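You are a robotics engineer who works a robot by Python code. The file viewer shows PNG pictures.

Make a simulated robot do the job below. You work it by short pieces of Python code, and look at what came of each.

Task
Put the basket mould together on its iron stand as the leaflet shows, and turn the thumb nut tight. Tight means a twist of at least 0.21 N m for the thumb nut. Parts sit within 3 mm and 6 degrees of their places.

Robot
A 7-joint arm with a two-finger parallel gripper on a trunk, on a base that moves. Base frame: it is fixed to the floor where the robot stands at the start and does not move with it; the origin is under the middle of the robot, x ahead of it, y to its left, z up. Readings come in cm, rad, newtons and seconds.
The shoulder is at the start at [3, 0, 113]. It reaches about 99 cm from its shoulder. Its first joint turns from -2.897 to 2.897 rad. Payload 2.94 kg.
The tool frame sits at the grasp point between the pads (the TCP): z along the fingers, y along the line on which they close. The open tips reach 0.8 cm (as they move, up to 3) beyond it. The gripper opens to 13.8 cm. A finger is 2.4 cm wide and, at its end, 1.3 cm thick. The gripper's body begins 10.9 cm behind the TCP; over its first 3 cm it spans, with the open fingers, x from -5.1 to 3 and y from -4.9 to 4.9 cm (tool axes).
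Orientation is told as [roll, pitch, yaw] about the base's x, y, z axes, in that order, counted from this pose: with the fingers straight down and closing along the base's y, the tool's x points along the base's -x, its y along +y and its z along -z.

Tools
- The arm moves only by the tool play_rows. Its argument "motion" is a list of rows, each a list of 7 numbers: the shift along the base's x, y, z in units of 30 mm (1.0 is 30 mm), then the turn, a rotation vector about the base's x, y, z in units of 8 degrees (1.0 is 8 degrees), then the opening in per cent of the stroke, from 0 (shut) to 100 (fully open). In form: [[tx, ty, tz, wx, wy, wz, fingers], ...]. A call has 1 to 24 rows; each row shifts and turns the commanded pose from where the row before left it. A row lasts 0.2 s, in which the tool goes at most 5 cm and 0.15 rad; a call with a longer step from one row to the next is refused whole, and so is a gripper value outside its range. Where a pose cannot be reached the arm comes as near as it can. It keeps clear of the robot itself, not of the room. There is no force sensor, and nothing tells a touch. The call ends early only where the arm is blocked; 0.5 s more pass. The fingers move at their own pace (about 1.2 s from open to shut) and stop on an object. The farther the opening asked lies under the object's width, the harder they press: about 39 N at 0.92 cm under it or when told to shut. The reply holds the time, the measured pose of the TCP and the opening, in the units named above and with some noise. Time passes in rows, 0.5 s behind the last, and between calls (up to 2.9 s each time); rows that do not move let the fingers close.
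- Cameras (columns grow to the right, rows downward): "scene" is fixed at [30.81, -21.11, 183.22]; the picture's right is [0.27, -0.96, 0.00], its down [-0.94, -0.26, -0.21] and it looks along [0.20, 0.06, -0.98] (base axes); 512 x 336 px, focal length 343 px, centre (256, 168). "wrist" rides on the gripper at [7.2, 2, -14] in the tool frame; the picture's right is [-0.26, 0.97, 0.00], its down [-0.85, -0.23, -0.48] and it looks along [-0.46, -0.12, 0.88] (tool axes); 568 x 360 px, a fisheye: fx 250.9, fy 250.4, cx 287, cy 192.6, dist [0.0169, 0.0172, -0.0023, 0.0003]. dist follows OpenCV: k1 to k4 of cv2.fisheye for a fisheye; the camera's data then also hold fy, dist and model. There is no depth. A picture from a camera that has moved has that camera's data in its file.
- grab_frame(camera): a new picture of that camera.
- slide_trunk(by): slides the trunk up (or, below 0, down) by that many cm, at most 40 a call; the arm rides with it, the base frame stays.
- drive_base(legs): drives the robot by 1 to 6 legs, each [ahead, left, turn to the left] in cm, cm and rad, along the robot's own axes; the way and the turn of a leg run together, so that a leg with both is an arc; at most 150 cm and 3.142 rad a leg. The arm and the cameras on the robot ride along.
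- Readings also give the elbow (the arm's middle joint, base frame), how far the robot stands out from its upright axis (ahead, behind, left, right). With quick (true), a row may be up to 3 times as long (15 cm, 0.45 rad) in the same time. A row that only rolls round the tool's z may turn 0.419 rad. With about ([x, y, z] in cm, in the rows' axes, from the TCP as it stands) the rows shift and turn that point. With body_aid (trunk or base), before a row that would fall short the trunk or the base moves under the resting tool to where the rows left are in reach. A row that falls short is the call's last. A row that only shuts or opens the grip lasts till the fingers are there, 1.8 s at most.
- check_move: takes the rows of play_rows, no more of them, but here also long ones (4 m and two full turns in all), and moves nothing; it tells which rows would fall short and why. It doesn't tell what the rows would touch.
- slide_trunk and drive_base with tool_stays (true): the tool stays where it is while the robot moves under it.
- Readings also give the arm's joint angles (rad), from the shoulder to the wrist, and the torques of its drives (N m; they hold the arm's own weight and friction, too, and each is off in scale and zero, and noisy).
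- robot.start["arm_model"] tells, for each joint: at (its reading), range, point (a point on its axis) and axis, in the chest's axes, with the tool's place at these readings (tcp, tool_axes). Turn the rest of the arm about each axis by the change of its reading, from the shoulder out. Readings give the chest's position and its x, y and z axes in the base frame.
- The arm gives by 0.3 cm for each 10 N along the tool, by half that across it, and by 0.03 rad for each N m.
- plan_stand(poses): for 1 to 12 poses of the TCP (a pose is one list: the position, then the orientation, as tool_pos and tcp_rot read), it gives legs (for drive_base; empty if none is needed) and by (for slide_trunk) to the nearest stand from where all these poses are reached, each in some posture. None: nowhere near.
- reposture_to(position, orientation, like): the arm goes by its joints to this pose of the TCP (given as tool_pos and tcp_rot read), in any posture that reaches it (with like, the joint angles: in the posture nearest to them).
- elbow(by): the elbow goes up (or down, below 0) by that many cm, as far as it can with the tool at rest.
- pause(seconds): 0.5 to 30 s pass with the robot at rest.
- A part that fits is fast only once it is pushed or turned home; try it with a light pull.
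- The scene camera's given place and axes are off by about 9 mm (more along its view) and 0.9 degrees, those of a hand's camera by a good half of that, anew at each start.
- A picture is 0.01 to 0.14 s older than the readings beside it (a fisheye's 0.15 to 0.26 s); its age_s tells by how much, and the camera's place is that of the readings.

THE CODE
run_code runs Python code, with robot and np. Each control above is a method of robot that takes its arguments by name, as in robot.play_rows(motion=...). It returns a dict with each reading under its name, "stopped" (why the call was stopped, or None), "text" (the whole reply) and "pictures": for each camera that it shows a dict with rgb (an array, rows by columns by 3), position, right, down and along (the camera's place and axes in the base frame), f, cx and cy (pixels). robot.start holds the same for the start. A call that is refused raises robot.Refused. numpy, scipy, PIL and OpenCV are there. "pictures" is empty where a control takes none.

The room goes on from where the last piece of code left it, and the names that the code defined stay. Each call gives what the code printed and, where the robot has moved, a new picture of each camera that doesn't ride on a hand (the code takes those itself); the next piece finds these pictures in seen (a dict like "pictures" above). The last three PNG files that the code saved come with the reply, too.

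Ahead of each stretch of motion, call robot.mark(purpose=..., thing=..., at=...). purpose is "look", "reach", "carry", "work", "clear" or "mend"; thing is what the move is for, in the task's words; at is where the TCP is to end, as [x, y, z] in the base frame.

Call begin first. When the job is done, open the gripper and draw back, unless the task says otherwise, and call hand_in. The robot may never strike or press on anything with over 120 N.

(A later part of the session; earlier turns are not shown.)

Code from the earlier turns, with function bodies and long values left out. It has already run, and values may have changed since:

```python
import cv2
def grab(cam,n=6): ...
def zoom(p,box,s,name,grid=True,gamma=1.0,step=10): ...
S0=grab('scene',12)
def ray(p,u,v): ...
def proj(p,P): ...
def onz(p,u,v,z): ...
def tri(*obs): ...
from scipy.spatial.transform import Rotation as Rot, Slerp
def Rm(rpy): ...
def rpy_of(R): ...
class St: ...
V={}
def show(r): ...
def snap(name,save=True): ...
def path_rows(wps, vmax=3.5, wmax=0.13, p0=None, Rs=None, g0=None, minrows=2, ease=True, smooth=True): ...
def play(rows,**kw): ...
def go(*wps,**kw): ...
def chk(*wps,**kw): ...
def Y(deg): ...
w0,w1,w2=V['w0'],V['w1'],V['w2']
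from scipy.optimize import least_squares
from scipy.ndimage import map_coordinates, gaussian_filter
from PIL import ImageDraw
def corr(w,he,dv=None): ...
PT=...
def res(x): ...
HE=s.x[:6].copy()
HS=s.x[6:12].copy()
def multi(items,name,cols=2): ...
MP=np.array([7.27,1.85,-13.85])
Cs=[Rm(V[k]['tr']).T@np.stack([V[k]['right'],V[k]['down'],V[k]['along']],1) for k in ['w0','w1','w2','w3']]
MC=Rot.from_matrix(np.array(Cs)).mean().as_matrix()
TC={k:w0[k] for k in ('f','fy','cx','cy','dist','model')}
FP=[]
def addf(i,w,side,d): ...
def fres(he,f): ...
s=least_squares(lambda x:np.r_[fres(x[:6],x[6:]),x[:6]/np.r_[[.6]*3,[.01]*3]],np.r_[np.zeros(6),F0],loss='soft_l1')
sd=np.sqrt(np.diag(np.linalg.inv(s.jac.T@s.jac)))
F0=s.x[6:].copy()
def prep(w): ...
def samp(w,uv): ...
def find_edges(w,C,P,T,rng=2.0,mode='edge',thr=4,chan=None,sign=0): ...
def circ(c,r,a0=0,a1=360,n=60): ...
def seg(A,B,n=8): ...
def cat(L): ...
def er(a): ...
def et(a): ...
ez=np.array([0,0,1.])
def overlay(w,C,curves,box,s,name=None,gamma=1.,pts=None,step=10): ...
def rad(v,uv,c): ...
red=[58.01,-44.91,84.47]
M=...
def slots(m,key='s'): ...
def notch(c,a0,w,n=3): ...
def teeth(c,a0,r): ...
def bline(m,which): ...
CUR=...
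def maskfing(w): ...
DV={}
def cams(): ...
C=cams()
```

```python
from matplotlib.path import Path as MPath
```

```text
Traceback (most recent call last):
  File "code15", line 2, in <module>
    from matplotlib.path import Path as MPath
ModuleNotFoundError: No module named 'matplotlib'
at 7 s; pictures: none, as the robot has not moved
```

```python
MASK={'w2':[[(343,133),(352,110),(385,130),(450,180),(450,260),(405,260),(360,200),(346,170)]],
'w3':[[(324,136),(350,134),(410,180),(410,240),(340,240),(328,165)]],
'w0':[[(309,220),(324,220),(330,283),(317,283)],[(400,160),(470,160),(470,240),(400,185)]],
'w1':[[(362,192),(375,190),(400,247),(390,249),(375,228)],[(395,130),(480,130),(480,240),(395,172)]],
'S0':[[(299,209),(309,198),(317,199),(315,207),(306,215)]]}
def inmask(v,uv):
    o=np.zeros(len(uv),bool)
    for pl in MASK.get(v,[]):
        c=np.array(pl,np.float32); o|=np.array([cv2.pointPolygonTest(c,(float(a),float(b)),False)>=0 for a,b in uv])
    return o
def fres2(he,f):
    C=corr(TC,he);hx,dy=f[0],f[1];zt=f[2:5];lv=np.r_[0,f[5:8]]
    P=np.array([[sx*(hx+(f[9] if lev>1 else 0)),side*(w/2+dy+f[8]*lv[lev]),zt[i]-lv[lev]] for i,w,side,lev,sx,uv in FP])
    return np.r_[((proj(C,P)-np.array([a[5] for a in FP]))/1.0).ravel(),(zt[0]-0.8)/0.1,dy/0.1,f[8]/.02,f[9]/.05]
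FF=np.r_[F0,0,0]
PX={n:tri(*[(C[v],*uv) for v,uv in PT[n].items()])[0] for n in ['tip','lc','lp','bnr','bfr']}
def measure(cur,m,C,rngs=1.0):
    obs=[]
    for k,(f,kw,views) in cur.items():
        P,T=f(m)
        for v in views:
            kw2=dict(kw);kw2['rng']=kw.get('rng',2.)*rngs
            ok,e,n=find_edges(V[v],C[v],P,T,**kw2); ok&=~inmask(v,e)
            if ok.any(): obs.append((k,v,np.where(ok)[0],e[ok],n[ok]))
    return obs
def BA(iters=3,usef=True,sp=0.04,sr=0.001,verbose=True,rng0=1.5,sig=0.35):
    global HE,HS,FF
    keys=list(M);pk=list(PX)
    vs=[v for v in V if v[0]!='S' and (any(v in c[2] for c in CUR.values()) or any(v in PT[n] for n in pk))]
    for it in range(iters):
        obs=measure(CUR,M,cams(),rng0 if it==0 else 1.)
        m0=np.array([M[k] for k in keys])
        x0=np.r_[HE,HS,FF,m0,np.ravel([PX[n] for n in pk]),np.ravel([DV.get(v,np.zeros(6)) for v in vs])]
        a=12+len(FF);b=a+len(keys);c=b+3*len(pk)
        def rs(x,split=False):
            m=dict(zip(keys,x[a:b]));dv=dict(zip(vs,x[c:].reshape(-1,6)))
            Cc={v:corr(V[v],x[:6],dv[v]) for v in vs};Cc['S0']=corr(S0,x[6:12])
            o=[x[:6]/np.r_[[.7]*3,[.008]*3],x[6:12]/np.r_[.6,.6,1.2,[.011]*3],(x[a:b]-m0)/5,(x[c:].reshape(-1,6)/np.r_[[sp]*3,[sr]*3]).ravel()]
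            o.append(fres2(x[:6],x[12:a]) if usef else x[12:a]-FF)
            for n,P in zip(pk,x[b:c].reshape(-1,3)):
                for v,uv in PT[n].items(): o.append((proj(Cc[v],P)-uv)/0.5)
            Ps={k:CUR[k][0](m)[0] for k in CUR};e=[]
            for k,v,i,uv,n in obs:
                r=((proj(Cc[v],Ps[k][i])-uv)*n).sum(1)/sig; e.append(r)
            if split: return e
            r=np.concatenate(e); r=np.sign(r)*np.sqrt(np.log1p(r**2))
            return np.concatenate(o+[r])
        s=least_squares(rs,x0,x_scale='jac',max_nfev=25);x=s.x
        HE,HS,FF=x[:6].copy(),x[6:12].copy(),x[12:a].copy();M.update(zip(keys,map(float,x[a:b])))
        PX.update(zip(pk,x[b:c].reshape(-1,3)));DV.update(zip(vs,x[c:].reshape(-1,6)))
    sd=np.sqrt(np.diag(np.linalg.inv(s.jac.T@s.jac)))
    if verbose:
        print('HE',HE[:3],np.degrees(HE[3:]),'sd',sd[:3],np.degrees(sd[3:6]));print('HS',HS[:3],np.degrees(HS[3:]));print('FF',FF)
        print(' '.join(f'{k}={M[k]:.2f}({e:.2f})' for k,e in zip(keys,sd[a:b]) if e<4))
        print({k:v.round(2).tolist() for k,v in PX.items()})
        print({v:(DV[v][:3].round(2).tolist(),(DV[v][3:]*1000).round(1).tolist()) for v in vs})
        print(' '.join(f'{k}/{v}:{len(i)}:{np.median(np.abs(r))*sig:.2f}' for (k,v,i,_,_),r in zip(obs,rs(x,True))))
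M.update(gx=63.4,gy=-24.6,gz=83.4)
import time;t=time.time()
BA();print(time.time()-t)
BA(1,usef=False,rng0=1)
```

```text
HE [-0.01  0.56  0.88] [ 0.05 -0.07  0.35] sd [0.02 0.06 0.13] [0.07 0.07 0.07]
HS [-0.54  0.34  0.48] [-0.26 -0.49  0.16]
FF [ 1.16  0.08  0.78  2.59  2.86  3.35  3.98  7.32  0.03 -0.01]
sx=42.80(0.06) sy=-30.71(0.04) sz=84.27(0.14) sr=6.19(0.01) sa=3.63(0.14) sw=0.43(0.01) sr1=4.74(0.01) rx=57.71(0.07) ry=-44.77(0.05) rz=83.20(0.16) rzt=82.03(0.16) rri=0.87(0.01) rrt=3.43(0.01) ra=43.24(0.15) rw=0.44(0.01) nx=58.36(0.07) ny=-37.28(0.05) nz=82.46(0.15) nr=1.54(0.01) nri=0.43(0.01) cx=43.46(0.07) cy=-14.25(0.06) cz=82.55(0.15) cr=4.21(0.01) czh=83.59(0.15) cri=0.43(0.02) gx=63.04(0.08) gy=-24.30(0.05) gz=82.22(0.15) gr=6.36(0.01)
{'tip': [42.69, -30.69, 100.05], 'lc': [70.73, -35.52, 80.49], 'lp': [75.73, -31.01, 85.99], 'bnr': [28.68, -43.21, 80.62], 'bfr': [62.19, -53.79, 80.84]}
{'w0': ([-0.05, 0.01, 0.01], [-0.1, 0.7, 1.0]), 'w1': ([0.06, -0.04, 0.01], [-1.0, -1.1, -1.7]), 'w2': ([0.03, 0.06, -0.02], [1.3, -0.0, 1.0]), 'w3': ([-0.03, -0.04, 0.0], [-0.1, 0.6, -0.6])}
base/S0:60:0.07 base/w0:55:0.19 base/w1:54:0.16 base/w2:47:0.12 groove/S0:60:0.10 groove/w2:45:0.13 slots/w2:31:0.12 slots/w1:39:0.08 slots/w0:40:0.18 slots/S0:42:0.11 rhole/S0:22:0.14 rhole/w2:24:0.31 rhole/w3:24:0.19 rteeth/S0:30:0.16 rteeth/w2:30:0.10 rteeth/w3:26:0.18 rnotch/w2:36:0.14 rnotch/w3:36:0.17 nut/S0:30:0.07 nut/w0:30:0.07 nut/w1:30:0.16 nut/w2:30:0.09 nut/w3:30:0.15 nhole/w3:12:0.09 cap/S0:40:0.10 cap/w0:40:0.14 cap/w2:40:0.09 chole/S0:10:0.05 chole/w0:10:0.11 chole/w2:10:0.06 ring/S0:50:0.08 ring/w0:50:0.09 ring/w1:46:0.09 ring/w2:26:0.08 ring/w3:50:0.10
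16.119571208953857
HE [-0.16  1.21  0.65] [ 0.09 -0.15  0.45] sd [0.19 0.31 0.52] [0.07 0.09 0.13]
HS [-0.25 -0.02  0.18] [-0.24 -0.39  0.28]
FF [ 1.16  0.08  0.78  2.59  2.86  3.35  3.98  7.32  0.03 -0.01]
sx=43.17(0.19) sy=-31.03(0.19) sz=84.80(0.58) sr=6.18(0.01) sa=3.51(0.17) sw=0.43(0.01) sr1=4.73(0.01) rx=58.02(0.19) ry=-45.11(0.18) rz=83.75(0.58) rzt=82.58(0.58) rri=0.87(0.01) rrt=3.42(0.01) ra=43.12(0.18) rw=0.44(0.01) nx=58.70(0.20) ny=-37.63(0.19) nz=82.99(0.58) nr=1.54(0.01) nri=0.43(0.01) cx=43.86(0.21) cy=-14.59(0.20) cz=83.07(0.58) cr=4.20(0.01) czh=84.11(0.58) cri=0.43(0.02) gx=63.39(0.21) gy=-24.68(0.20) gz=82.76(0.58) gr=6.35(0.01)
{'tip': [43.05, -31.01, 100.58], 'lc': [71.06, -35.9, 81.02], 'lp': [76.06, -31.41, 86.51], 'bnr': [29.02, -43.49, 81.17], 'bfr': [62.49, -54.13, 81.37]}
{'w0': ([-0.04, 0.02, 0.01], [0.2, 0.4, 1.1]), 'w1': ([0.06, -0.02, 0.01], [-0.6, -1.1, -1.6]), 'w2': ([-0.01, 0.01, -0.01], [0.4, 0.5, 0.8]), 'w3': ([-0.01, -0.01, -0.0], [0.1, 0.3, -0.4])}
base/S0:60:0.07 base/w0:55:0.18 base/w1:54:0.17 base/w2:47:0.12 groove/S0:60:0.09 groove/w2:45:0.13 slots/w2:31:0.10 slots/w1:39:0.08 slots/w0:40:0.16 slots/S0:42:0.10 rhole/S0:22:0.14 rhole/w2:24:0.31 rhole/w3:24:0.19 rteeth/S0:30:0.16 rteeth/w2:30:0.10 rteeth/w3:26:0.18 rnotch/w2:36:0.13 rnotch/w3:36:0.16 nut/S0:30:0.07 nut/w0:30:0.07 nut/w1:30:0.16 nut/w2:30:0.09 nut/w3:30:0.15 nhole/w3:12:0.09 cap/S0:40:0.10 cap/w0:40:0.16 cap/w2:40:0.08 chole/S0:10:0.05 chole/w0:10:0.10 chole/w2:10:0.06 ring/S0:50:0.08 ring/w0:50:0.08 ring/w1:46:0.09 ring/w2:26:0.08 ring/w3:50:0.10
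at 7 s; pictures: none, as the robot has not moved
```

```python
BA(1,rng0=1,verbose=False);print(M['rx'],M['ry'],M['rzt'],M['ra'])
go(([M['rx'],M['ry'],88],Y(-16.8),33),([M['rx'],M['ry'],85.25],Y(-16.8),31),vmax=2)
snap('w4')
C=cams()
overlay(V['w4'],C['w4'],[CUR[k][0](M)[0] for k in CUR],(210,90,410,250),7,'b.png',gamma=.7)
```

```text
57.70556729207305 -44.772663232624424 82.03126335156969 43.23644170129112
t 8.7 pos [57.83, -44.71, 85.39] rot [0.006, -0.001, -0.293] grip 4.25 stopped None
  q [0.134, 1.065, -0.752, 1.342, 0.777, 1.038, -0.731] tau [0.1, -20.29, -5.12, -7.18, 0.02, 0.09, -0.1] chest [4.17, -12.91, 113.16]
  cmd [ 57.71 -44.77  85.25] [0.0, 0.0, -0.293] err [0.12 0.06 0.14] [0.0055, -0.0027, 0.0002]
at 9 s; pictures: scene, w.png, b.png
```

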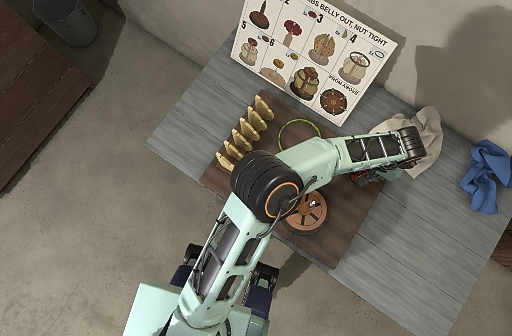

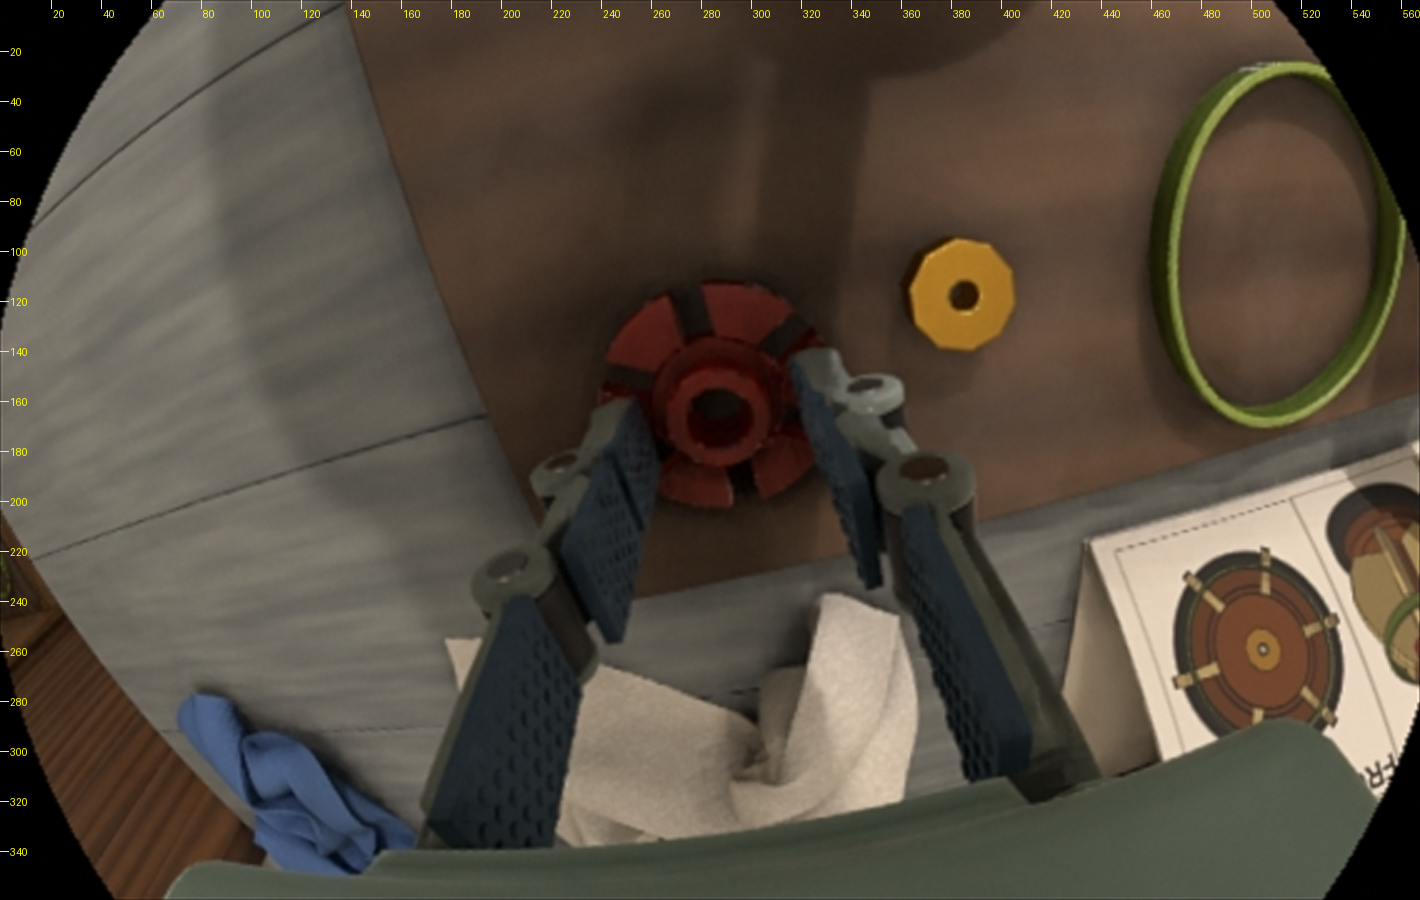

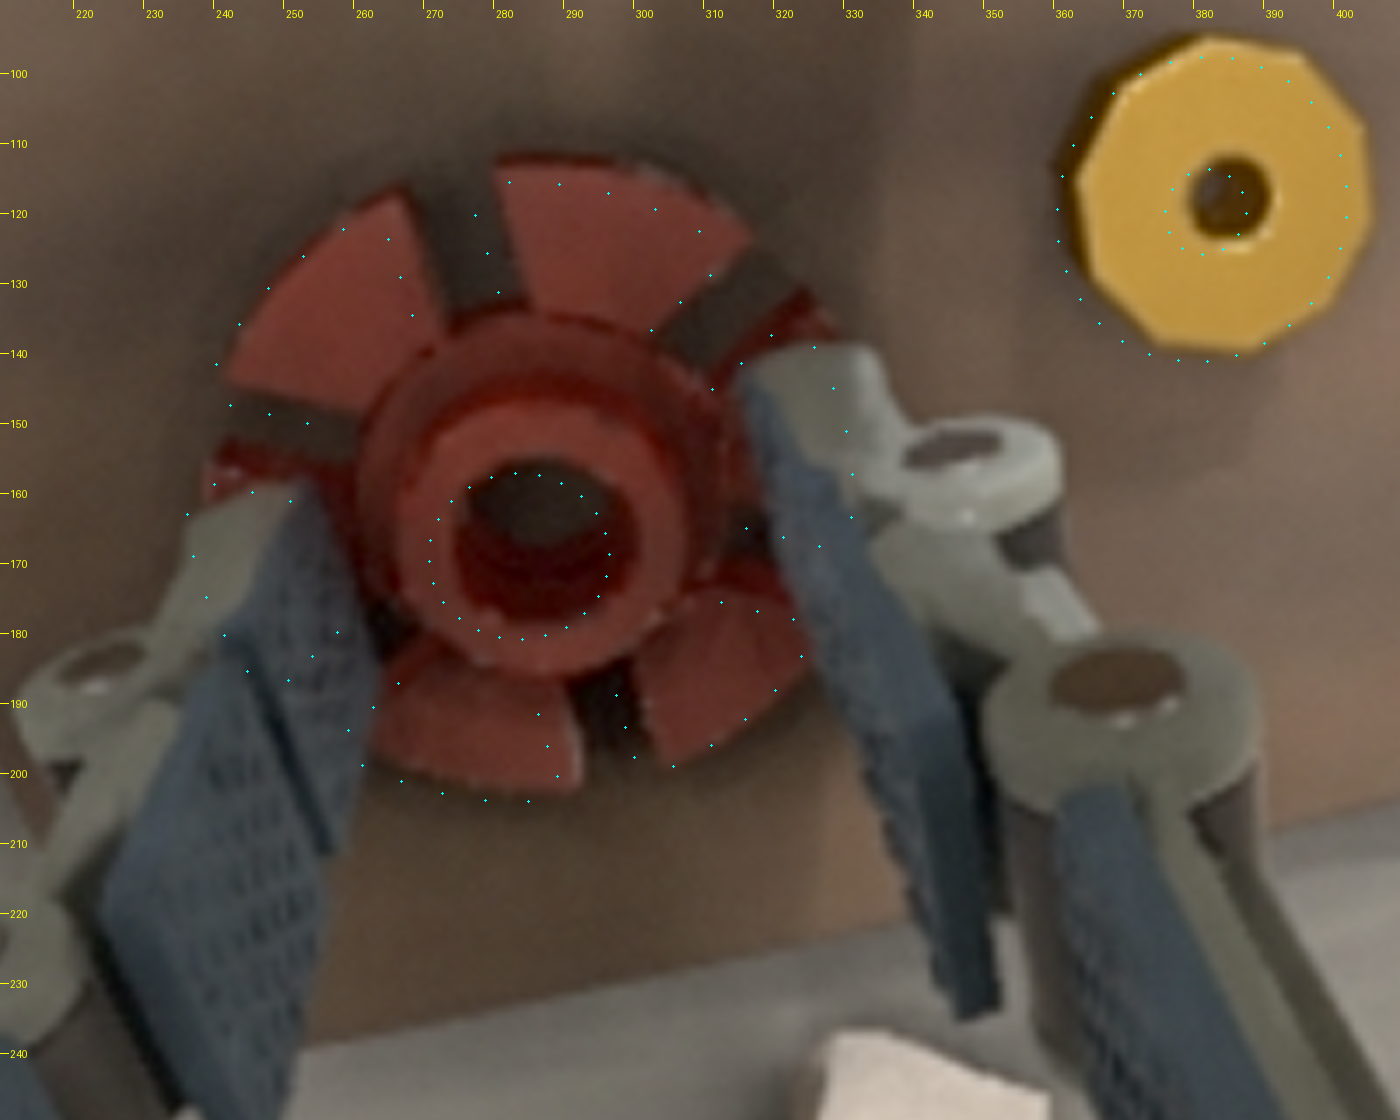

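```python
w=V['w4'];R=w['cR'];print(R.T@(w['position']-w['cp']),Rm(w['tr']).T@(w['position']-w['tp']))
MASK['w4']=[[(313,140),(335,136),(400,190),(400,250),(330,250),(318,180)],[(230,162),(255,155),(266,184),(255,250),(210,250)]]
MASK['w4'].append([(528,0),(568,0),(568,140),(556,90)])
def locate(v,curs,rngs=(5,2,1),sp=.15,sr=.002,sig=.35,verbose=True):
    dv=DV.get(v,np.zeros(6))
    for rg in rngs:
        Cv=corr(V[v],HE,dv)
        obs=measure({k:(CUR[k][0],CUR[k][1],[v]) for k in curs},M,{v:Cv},rg)
        Ps={k:CUR[k][0](M)[0] for k in curs}
        def rs(x):
            Cc=corr(V[v],HE,x);r=np.concatenate([((proj(Cc,Ps[k][i])-uv)*n).sum(1)/sig/max(1,rg/1.5) for k,_,i,uv,n in obs])
            return np.r_[x/np.r_[[sp]*3,[sr]*3],np.sign(r)*np.sqrt(np.log1p(r**2))]
        s=least_squares(rs,dv);dv=s.x
    DV[v]=dv
    if verbose: print(v,'dv',dv[:3],dv[3:]*1000,'n',len(s.fun)-6,'med px',np.median(np.abs(s.fun[6:]))*sig)
    return corr(V[v],HE,dv)
DV['w4']=np.r_[-0.15*er(-16.8)*-1-0.2*et(-16.8),0,0,0]
for k in['rhole','rteeth','rnotch','nut','nhole','ring']: CUR[k][2].append('w4')
locate('w4',['rhole','rteeth','rnotch','nut','nhole','ring'],rngs=(2.5,1.5,1))
BA(2,sp=.12,sr=.002,rng0=1)
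def toolpose(v):
    Cv=corr(V[v],HE,DV.get(v));T=corr(TC,HE)
    A=np.stack([Cv[k] for k in('right','down','along')],1);B=np.stack([T[k] for k in('right','down','along')],1)
    R=A@B.T;return Cv['position']-R@T['position'],R
for v in ['w2','w3','w4']:
    p,R=toolpose(v);print(v,'vis-cmd',p-V[v]['cp'],'vis-read',p-V[v]['tp'],np.round(rpy_of(R),4).tolist())
print(R.T@(np.array([M['rx'],M['ry'],M['rzt']])-p))
```

```text
[  7.23   2.05 -13.99] [  7.31   2.04 -13.85]
w4 dv [ 0.03 -0.24 -0.04] [-1.88  0.33 -1.13] n 144 med px 0.18900659303040102
HE [-0.02  0.58  0.84] [ 0.12 -0.03  0.29] sd [0.03 0.06 0.13] [0.09 0.09 0.08]
HS [-0.45  0.1   0.49] [-0.42 -0.59  0.12]
FF [ 1.16  0.09  0.79  2.6   2.88  3.37  4.    7.35  0.03 -0.01]
sx=42.74(0.08) sy=-30.64(0.07) sz=84.34(0.17) sr=6.18(0.02) sa=3.71(0.15) sw=0.43(0.01) sr1=4.73(0.01) rx=57.61(0.10) ry=-44.65(0.08) rz=83.32(0.18) rzt=82.14(0.18) rri=0.87(0.01) rrt=3.41(0.01) ra=43.28(0.15) rw=0.44(0.01) nx=58.28(0.10) ny=-37.18(0.07) nz=82.53(0.17) nr=1.54(0.01) nri=0.43(0.01) cx=43.37(0.10) cy=-14.18(0.09) cz=82.61(0.18) cr=4.21(0.01) czh=83.64(0.18) cri=0.43(0.02) gx=62.91(0.11) gy=-24.22(0.09) gz=82.32(0.17) gr=6.34(0.02)
{'tip': [42.69, -30.63, 100.08], 'lc': [70.61, -35.4, 80.57], 'lp': [75.62, -30.9, 86.04], 'bnr': [28.65, -43.16, 80.69], 'bfr': [62.09, -53.65, 80.95]}
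{'w0': ([-0.09, 0.04, 0.07], [-0.8, 0.3, 1.6]), 'w1': ([0.14, -0.05, -0.01], [-0.1, -0.8, -1.4]), 'w2': ([0.05, 0.12, -0.03], [1.5, 0.1, 1.6]), 'w3': ([-0.07, 0.04, -0.0], [0.8, 0.9, -0.5]), 'w4': ([-0.02, -0.15, -0.03], [-1.6, 0.3, -1.1])}
base/S0:60:0.07 base/w0:55:0.19 base/w1:55:0.15 base/w2:47:0.13 groove/S0:60:0.10 groove/w2:45:0.13 slots/w2:31:0.12 slots/w1:39:0.11 slots/w0:40:0.15 slots/S0:42:0.10 rhole/S0:23:0.14 rhole/w2:24:0.35 rhole/w3:24:0.11 rhole/w4:24:0.28 rteeth/S0:30:0.15 rteeth/w2:30:0.10 rteeth/w3:26:0.18 rteeth/w4:18:0.07 rnotch/w2:36:0.14 rnotch/w3:36:0.16 rnotch/w4:21:0.31 nut/S0:30:0.07 nut/w0:30:0.10 nut/w1:30:0.15 nut/w2:30:0.09 nut/w3:30:0.12 nut/w4:30:0.22 nhole/w3:12:0.08 nhole/w4:12:0.11 cap/S0:40:0.09 cap/w0:40:0.16 cap/w2:40:0.08 chole/S0:10:0.04 chole/w0:10:0.09 chole/w2:10:0.05 ring/S0:50:0.08 ring/w0:50:0.09 ring/w1:46:0.11 ring/w2:26:0.09 ring/w3:50:0.09 ring/w4:39:0.17
w2 vis-cmd [0.04 0.07 0.05] vis-read [-0.1  -0.01  0.04] [-0.0029, 0.002, 0.1731]
w3 vis-cmd [-0.09  0.04 -0.06] vis-read [-0.07  0.07 -0.02] [0.0019, 0.0009, -0.2613]
w4 vis-cmd [0.14 0.1  0.12] vis-read [ 0.02  0.03 -0.02] [0.0052, -0.0028, -0.2924]
[ 0.25 -0.06  3.23]
at 9 s; pictures: none, as the robot has not moved
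```

```python
def grip(g,n=1): return play([[0,0,0,0,0,0,g]]*n)
grip(13)
snap('w5',False)
robot.mark(purpose='carry',thing='red notched collar',at=[42.7,-30.6,97])
go(([57.2,-44.3,91],Y(-15),13),([53,-38.5,103],Y(-5),13),([48,-32,107],Y(3.6),13))
snap('w6')
zoom(V['w6'],(200,30,400,230),7,'b.png',gamma=.8)
zoom(V['w5'],(210,90,410,250),7,'a.png',gamma=.7)
```

```text
t 9.5 pos [57.83, -44.71, 85.42] rot [0.006, -0.001, -0.293] grip 2.8 stopped None
  q [0.134, 1.065, -0.754, 1.342, 0.777, 1.038, -0.73] tau [-0.21, -20.27, -5.08, -6.65, 0.01, 0.03, -0.13] chest [4.15, -12.91, 113.16]
  cmd [ 57.71 -44.77  85.25] [0.0, 0.0, -0.293] err [0.12 0.06 0.17] [0.0055, -0.0027, 0.0002]
t 12.1 pos [48.12, -32.01, 107.35] rot [0.0, 0.004, 0.061] grip 2.8 stopped None
  q [-0.339, 0.401, -0.983, 1.773, 0.361, 1.166, -0.81] tau [-0.26, -11.35, -2.88, -9.09, -0.04, 0.14, -0.09] chest [4.12, -12.88, 113.06]
  cmd [ 48. -32. 107.] [0.0, 0.0, 0.063] err [ 0.12 -0.01  0.35] [-0.0002, 0.004, -0.0018]
at 12 s; pictures: scene, w.png, b.png, a.png
```

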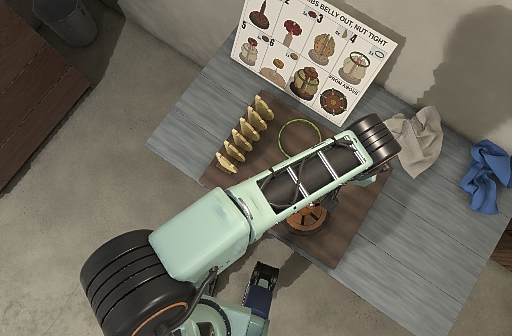

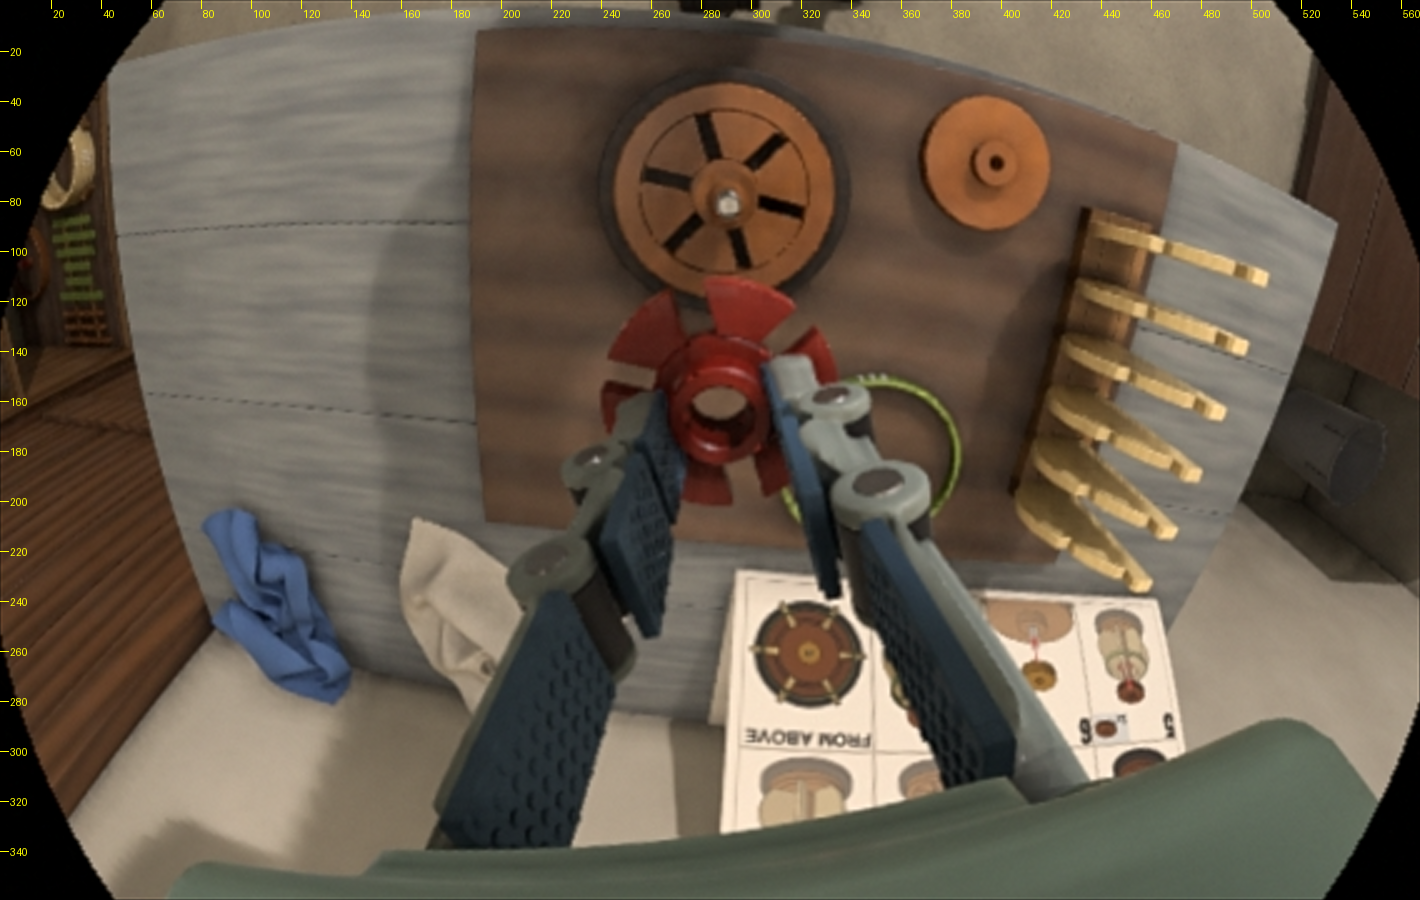

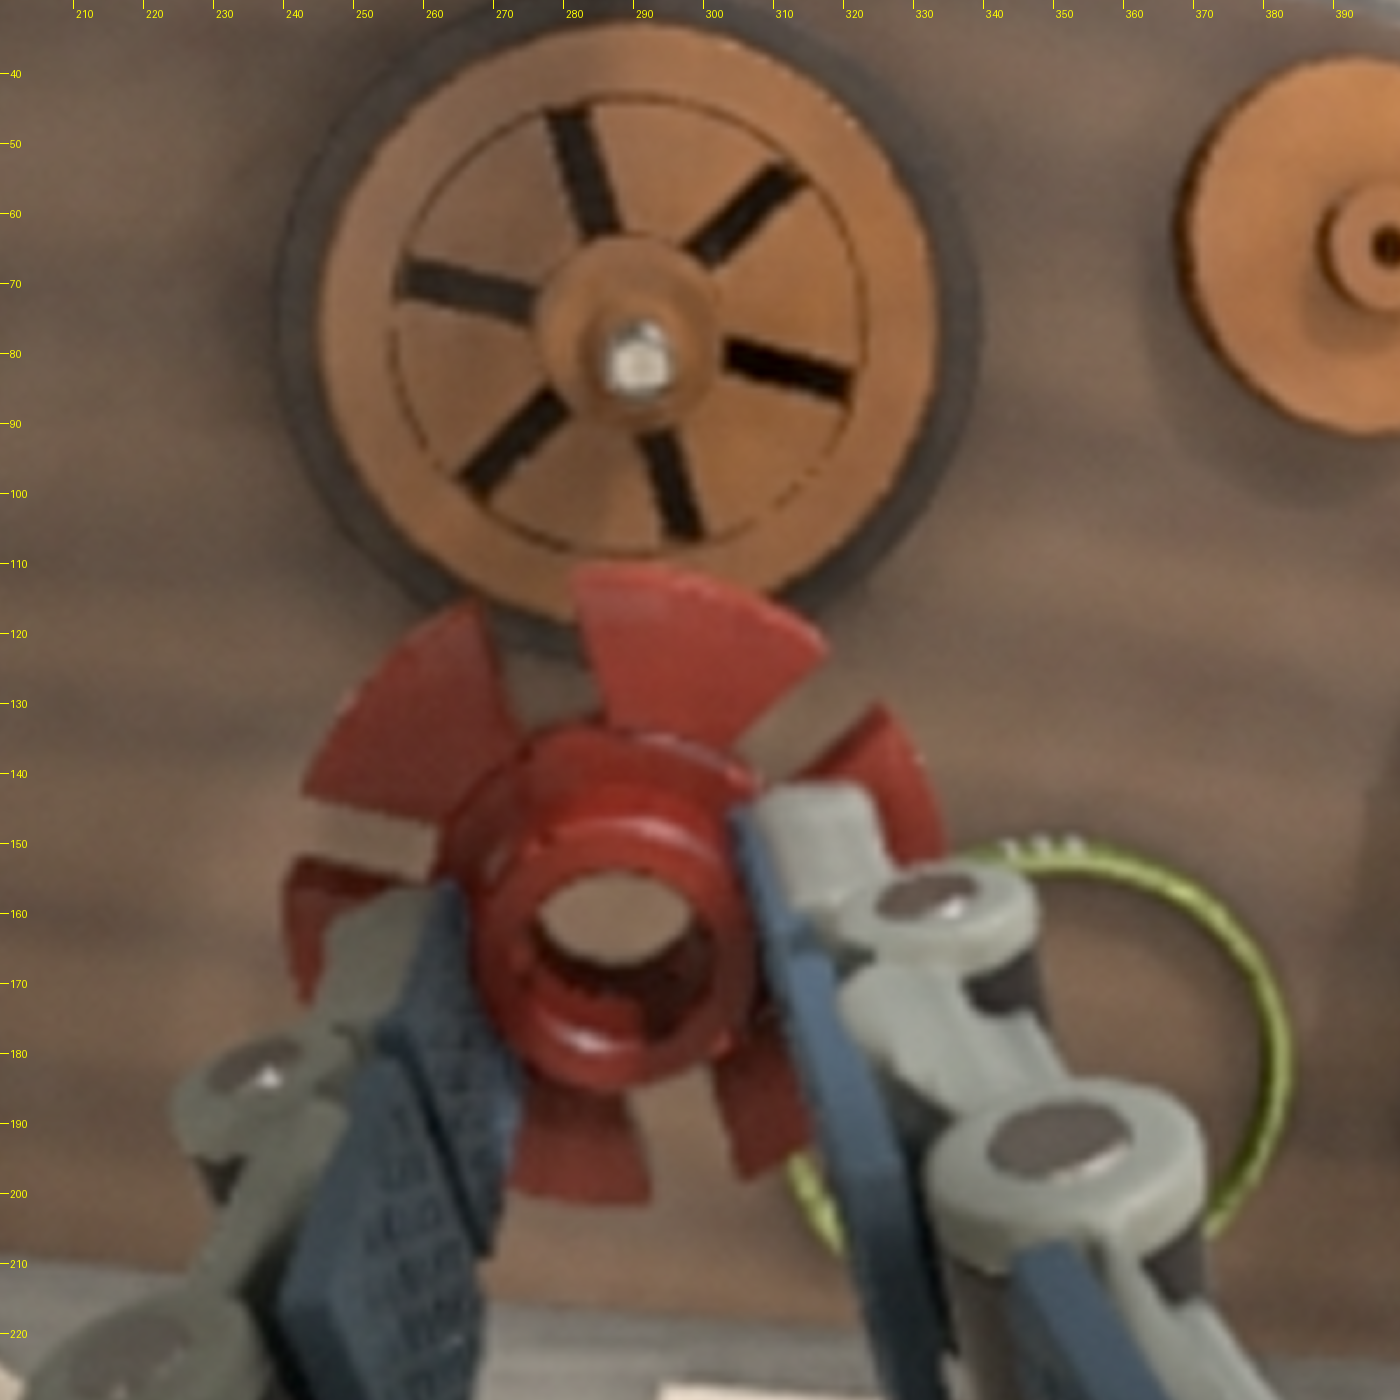

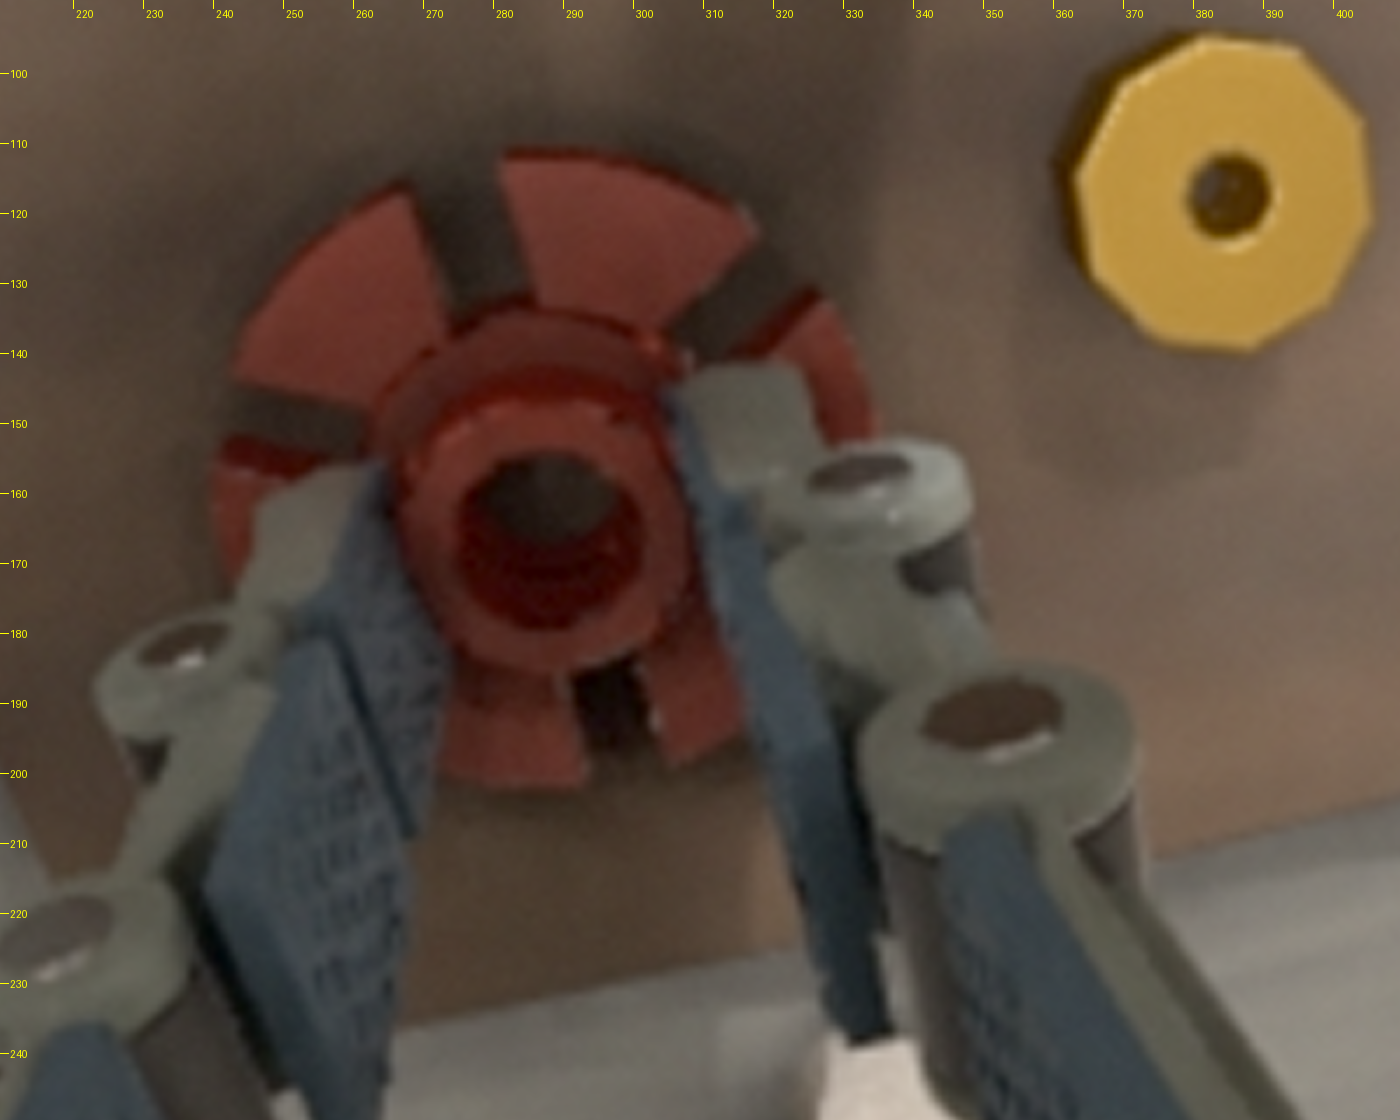

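```python
def fuse(w):
    if 'pos0' in w: return
    w['pos0']=w['position'].copy();R=Rm(w['tr'])
    C0=np.stack([w['right'],w['down'],w['along']],1);w['C0']=C0
    Cm=Rot.from_matrix(np.array([C0,R@MC])).mean().as_matrix()
    w['right'],w['down'],w['along']=Cm.T
    w['position']=0.5*(w['position']+w['tp']+R@MP)
for v in V:
    if v[0]=='w': fuse(V[v]);DV.pop(v,None)
_snap=snap
def snap(name,save=True):
    w=_snap(name,save);fuse(w);return w
print(np.array([Rm(V[v]['tr']).T@(V[v]['pos0']-V[v]['tp']) for v in V if v[0]=='w']))
MASK['w6']=[[(235,150),(262,112),(320,108),(345,150),(375,200),(375,260),(235,260)]]
for k in['base','groove','slots','cap','chole','ring']: CUR[k][2].append('w6')
PT['tip']['w6']=(290.8,81.8)
PT['bnr']['w6']=(190.3,12.3)
locate('w6',['base','groove','slots','cap','ring'],rngs=(2,1))
locate('w4',['rhole','rteeth','rnotch','nut','nhole','ring'],rngs=(2.5,1.5,1))
BA(2,sp=.08,sr=.0015,rng0=1)
C=cams()
def postcur(m,zs): 
    return [circ([m['sx'],m['sy'],z],r,n=24)[0] for z,r in zs]
zs=[(M['sz'],1.27),(94.,1.27),(94,.8),(96.2,.8),(100.1,.38)]
multi([overlay(V['w0'],C['w0'],postcur(M,zs),(300,215,340,290),14,gamma=.7,step=5),overlay(V['w1'],C['w1'],postcur(M,zs),(355,185,405,255),14,gamma=.7,step=5)],'a.png')
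```

```text
[[  7.22   1.92 -13.77]
 [  7.38   1.93 -13.93]
 [  7.46   1.73 -13.9 ]
 [  7.27   1.88 -13.84]
 [  7.31   2.04 -13.85]
 [  7.32   2.05 -13.85]
 [  7.32   1.69 -13.93]]
w6 dv [-0.03  0.04 -0.02] [-0.07 -1.08 -0.04] n 210 med px 0.11305714462882098
w4 dv [-0.   -0.06 -0.02] [-1.2   0.01 -0.36] n 144 med px 0.19435454958550025
HE [-0.02  0.57  0.85] [ 0.1  -0.02  0.29] sd [0.02 0.06 0.13] [0.08 0.08 0.07]
HS [-0.37 -0.05  0.5 ] [-0.49 -0.61  0.15]
FF [ 1.16  0.09  0.79  2.6   2.87  3.36  4.    7.35  0.03 -0.01]
sx=42.77(0.06) sy=-30.67(0.05) sz=84.32(0.15) sr=6.18(0.01) sa=3.68(0.12) sw=0.43(0.01) sr1=4.73(0.01) rx=57.62(0.08) ry=-44.67(0.05) rz=83.34(0.16) rzt=82.16(0.16) rri=0.87(0.01) rrt=3.41(0.01) ra=43.25(0.14) rw=0.44(0.01) nx=58.29(0.07) ny=-37.21(0.05) nz=82.54(0.15) nr=1.54(0.01) nri=0.43(0.01) cx=43.40(0.07) cy=-14.20(0.06) cz=82.59(0.16) cr=4.20(0.01) czh=83.62(0.16) cri=0.44(0.01) gx=62.92(0.08) gy=-24.25(0.06) gz=82.33(0.15) gr=6.34(0.01)
{'tip': [42.75, -30.7, 100.03], 'lc': [70.61, -35.43, 80.59], 'lp': [75.62, -30.93, 86.06], 'bnr': [28.66, -43.19, 80.75], 'bfr': [62.08, -53.67, 80.97]}
{'w0': ([-0.05, 0.03, 0.02], [-0.4, 0.6, 1.0]), 'w1': ([0.09, -0.03, 0.01], [0.2, -0.6, -1.3]), 'w2': ([0.0, 0.03, 0.01], [1.1, 0.3, 1.1]), 'w3': ([-0.06, 0.02, -0.0], [0.5, 0.8, -0.0]), 'w4': ([0.01, -0.08, -0.01], [-1.1, 0.0, -0.4]), 'w6': ([0.01, 0.03, -0.02], [-0.4, -0.7, -0.3])}
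base/S0:60:0.07 base/w0:55:0.19 base/w1:55:0.16 base/w2:47:0.12 base/w6:47:0.13 groove/S0:60:0.10 groove/w2:45:0.12 groove/w6:57:0.09 slots/w2:31:0.12 slots/w1:39:0.09 slots/w0:40:0.13 slots/S0:42:0.10 slots/w6:48:0.13 rhole/S0:23:0.15 rhole/w2:24:0.35 rhole/w3:24:0.11 rhole/w4:24:0.29 rteeth/S0:30:0.14 rteeth/w2:30:0.10 rteeth/w3:26:0.18 rteeth/w4:18:0.08 rnotch/w2:36:0.13 rnotch/w3:36:0.15 rnotch/w4:19:0.24 nut/S0:30:0.07 nut/w0:30:0.09 nut/w1:30:0.16 nut/w2:30:0.09 nut/w3:30:0.12 nut/w4:30:0.22 nhole/w3:12:0.08 nhole/w4:12:0.11 cap/S0:40:0.09 cap/w0:40:0.16 cap/w2:40:0.10 cap/w6:40:0.12 chole/S0:10:0.05 chole/w0:10:0.12 chole/w2:10:0.06 chole/w6:10:0.08 ring/S0:50:0.07 ring/w0:50:0.08 ring/w1:46:0.11 ring/w2:26:0.09 ring/w3:50:0.09 ring/w4:39:0.17 ring/w6:18:0.09
at 12 s; pictures: a.png
```

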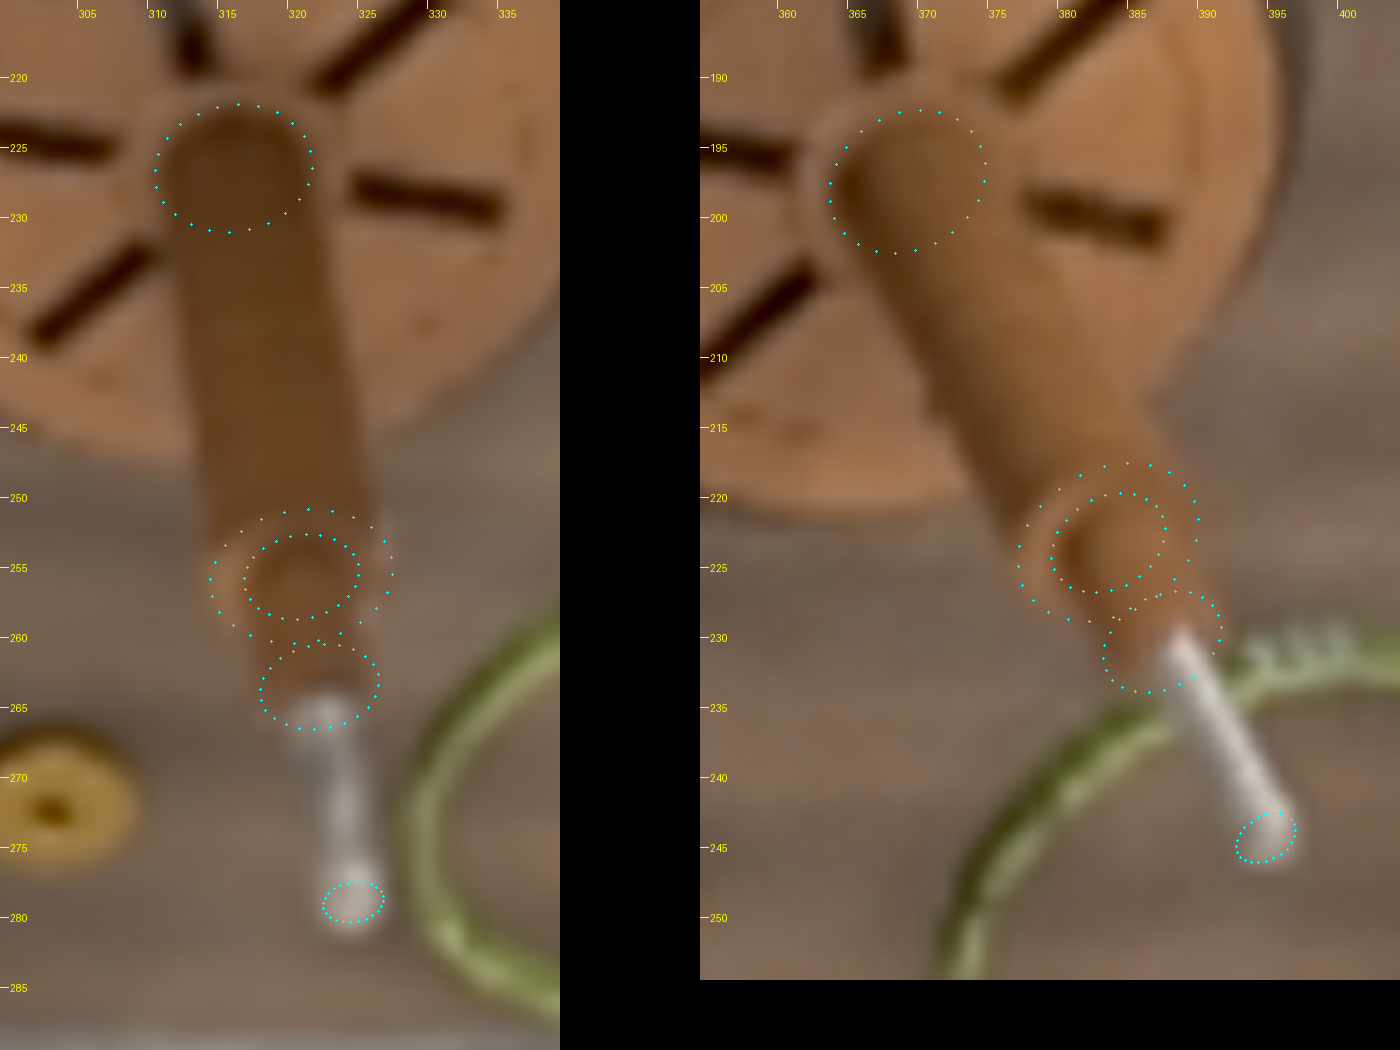

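```python
def fitpose(v,Cv,curves,p0,Rr0,sp=(.3,.3,.3),sr=(.03,.03,.05),rngs=(2,1.3,1),mask=None,sig=.35,verbose=True):
    # curves: list of ((P,T) in the part frame, kwargs); pose in the frame of Cv
    x=np.zeros(6)
    def pose(x): return p0+x[:3],Rot.from_rotvec(x[3:]).as_matrix()@Rr0
    for rg in rngs:
        p,R=pose(x);obs=[]
        for (P,T),kw in curves:
            kw2=dict(kw);kw2['rng']=kw.get('rng',1.5)*rg
            ok,e,n=find_edges(V[v],Cv,P@R.T+p,T@R.T,**kw2)
            if mask is not None: ok&=~mask(e)
            obs.append((P[ok],e[ok],n[ok]))
        P,E,N=[np.concatenate([o[i] for o in obs]) for i in range(3)]
        def rs(x):
            p,R=pose(x);r=((proj(Cv,P@R.T+p)-E)*N).sum(1)/sig/max(1,rg/1.3)
            return np.r_[x/np.r_[sp,sr],np.sign(r)*np.sqrt(np.log1p(r**2))]
        s=least_squares(rs,x);x=s.x
    sd=np.sqrt(np.diag(np.linalg.inv(s.jac.T@s.jac)))
    if verbose: print('fit dx',x[:3],np.degrees(x[3:]),'sd',sd[:3],np.degrees(sd[3:]),'n',len(P),'med',round(np.median(np.abs(s.fun[6:]))*sig,2))
    return (*pose(x),E)
def polymask(pls): 
    return lambda uv: np.any([[cv2.pointPolygonTest(np.array(pl,np.float32),(float(a),float(b)),False)>=0 for a,b in uv] for pl in pls],0)
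TCc=corr(TC,HE)
p4,R4=toolpose('w4')
hp0=R4.T@(np.array([M['rx'],M['ry'],M['rzt']])-p4);hR0=R4.T@Rot.from_euler('z',M['ra'],degrees=True).as_matrix()
O=np.zeros(3)
collar=[(teeth(O,0,M['rrt']),dict(chan=[1,-1,-.3],thr=3)),(notch(O,0,M['rw']),dict(chan=[1,-1,-.3],thr=3)),(circ([0,0,M['rz']-M['rzt']],M['rri'],n=24),dict(thr=3))]
fm=polymask([[(303,143),(325,139),(350,160),(380,240),(320,240),(308,180)],[(243,160),(266,153),(276,186),(268,250),(220,250)]])
for v in ['w5','w6']:
    hp,hR,E=fitpose(v,TCc,collar,hp0,hR0,mask=fm);print(hp,hR[:,2],np.degrees(np.arctan2(hR[1,0],hR[0,0])))
print(hp0,hR0[:,2],np.degrees(np.arctan2(hR0[1,0],hR0[0,0])))
overlay(V['w6'],TCc,[c[0][0]@hR.T+hp for c in collar],(225,100,345,215),10,'a.png',pts=E)
```

```text
fit dx [ 0.14  0.1  -0.29] [ 0.17  0.52 -0.01] sd [0.02 0.01 0.05] [0.56 0.48 0.19] n 60 med 0.31
[0.39 0.04 2.92] [-0.01  0.01 -1.  ] 119.96531044558502
fit dx [ 0.11  0.12 -0.17] [1.3  0.75 0.22] sd [0.02 0.01 0.05] [0.51 0.41 0.19] n 56 med 0.27
[0.36 0.06 3.05] [-0.02  0.03 -1.  ] 120.19883821802767
[ 0.25 -0.06  3.22] [-0.    0.01 -1.  ] 119.98222608390432
at 12 s; pictures: a.png
```

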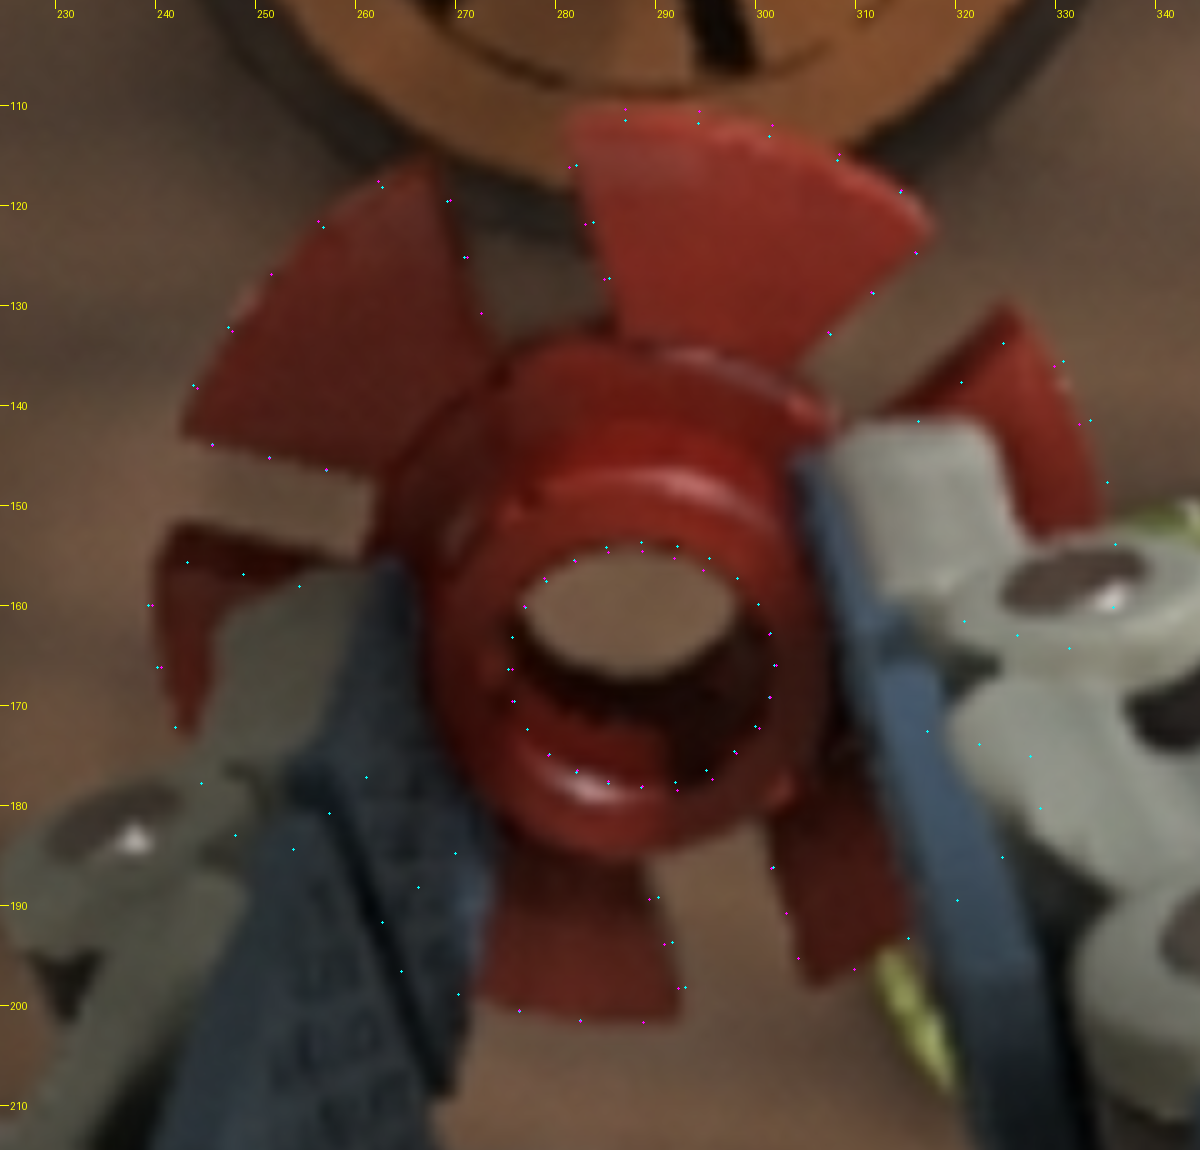

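```python
hp=np.array([.32,.02,3.22]);Rt=Y(M['sa'])
tgt=np.array([M['sx'],M['sy'],95.25])-Rt@hp;print(tgt)
go((tgt+[.6,-.15,7.9],Rt,13),(tgt+[0,0,7],Rt,13),(tgt+[0,0,3.1],Rt,13),vmax=2)
snap('w7')
C=cams()
overlay(V['w7'],C['w7'],[CUR[k][0](M)[0] for k in ['base','groove','slots','cap','ring']]+postcur(M,zs[-1:]),(200,40,400,220),7,'b.png',gamma=.8)
```

```text
[ 43.09 -30.67  98.47]
t 14.0 pos [42.87, -30.51, 101.51] rot [0.0, 0.004, 0.061] grip 2.8 stopped None
  q [-0.401, 0.332, -1.002, 2.033, 0.34, 0.956, -0.834] tau [-0.51, -9.71, -2.49, -8.01, -0.1, -0.04, -0.09] chest [4.17, -12.83, 112.93]
  cmd [ 43.09 -30.67 101.57] [0.0, 0.0, 0.064] err [-0.22  0.16 -0.06] [-0.0003, 0.004, -0.0032]
at 14 s; pictures: scene, w.png, b.png
```

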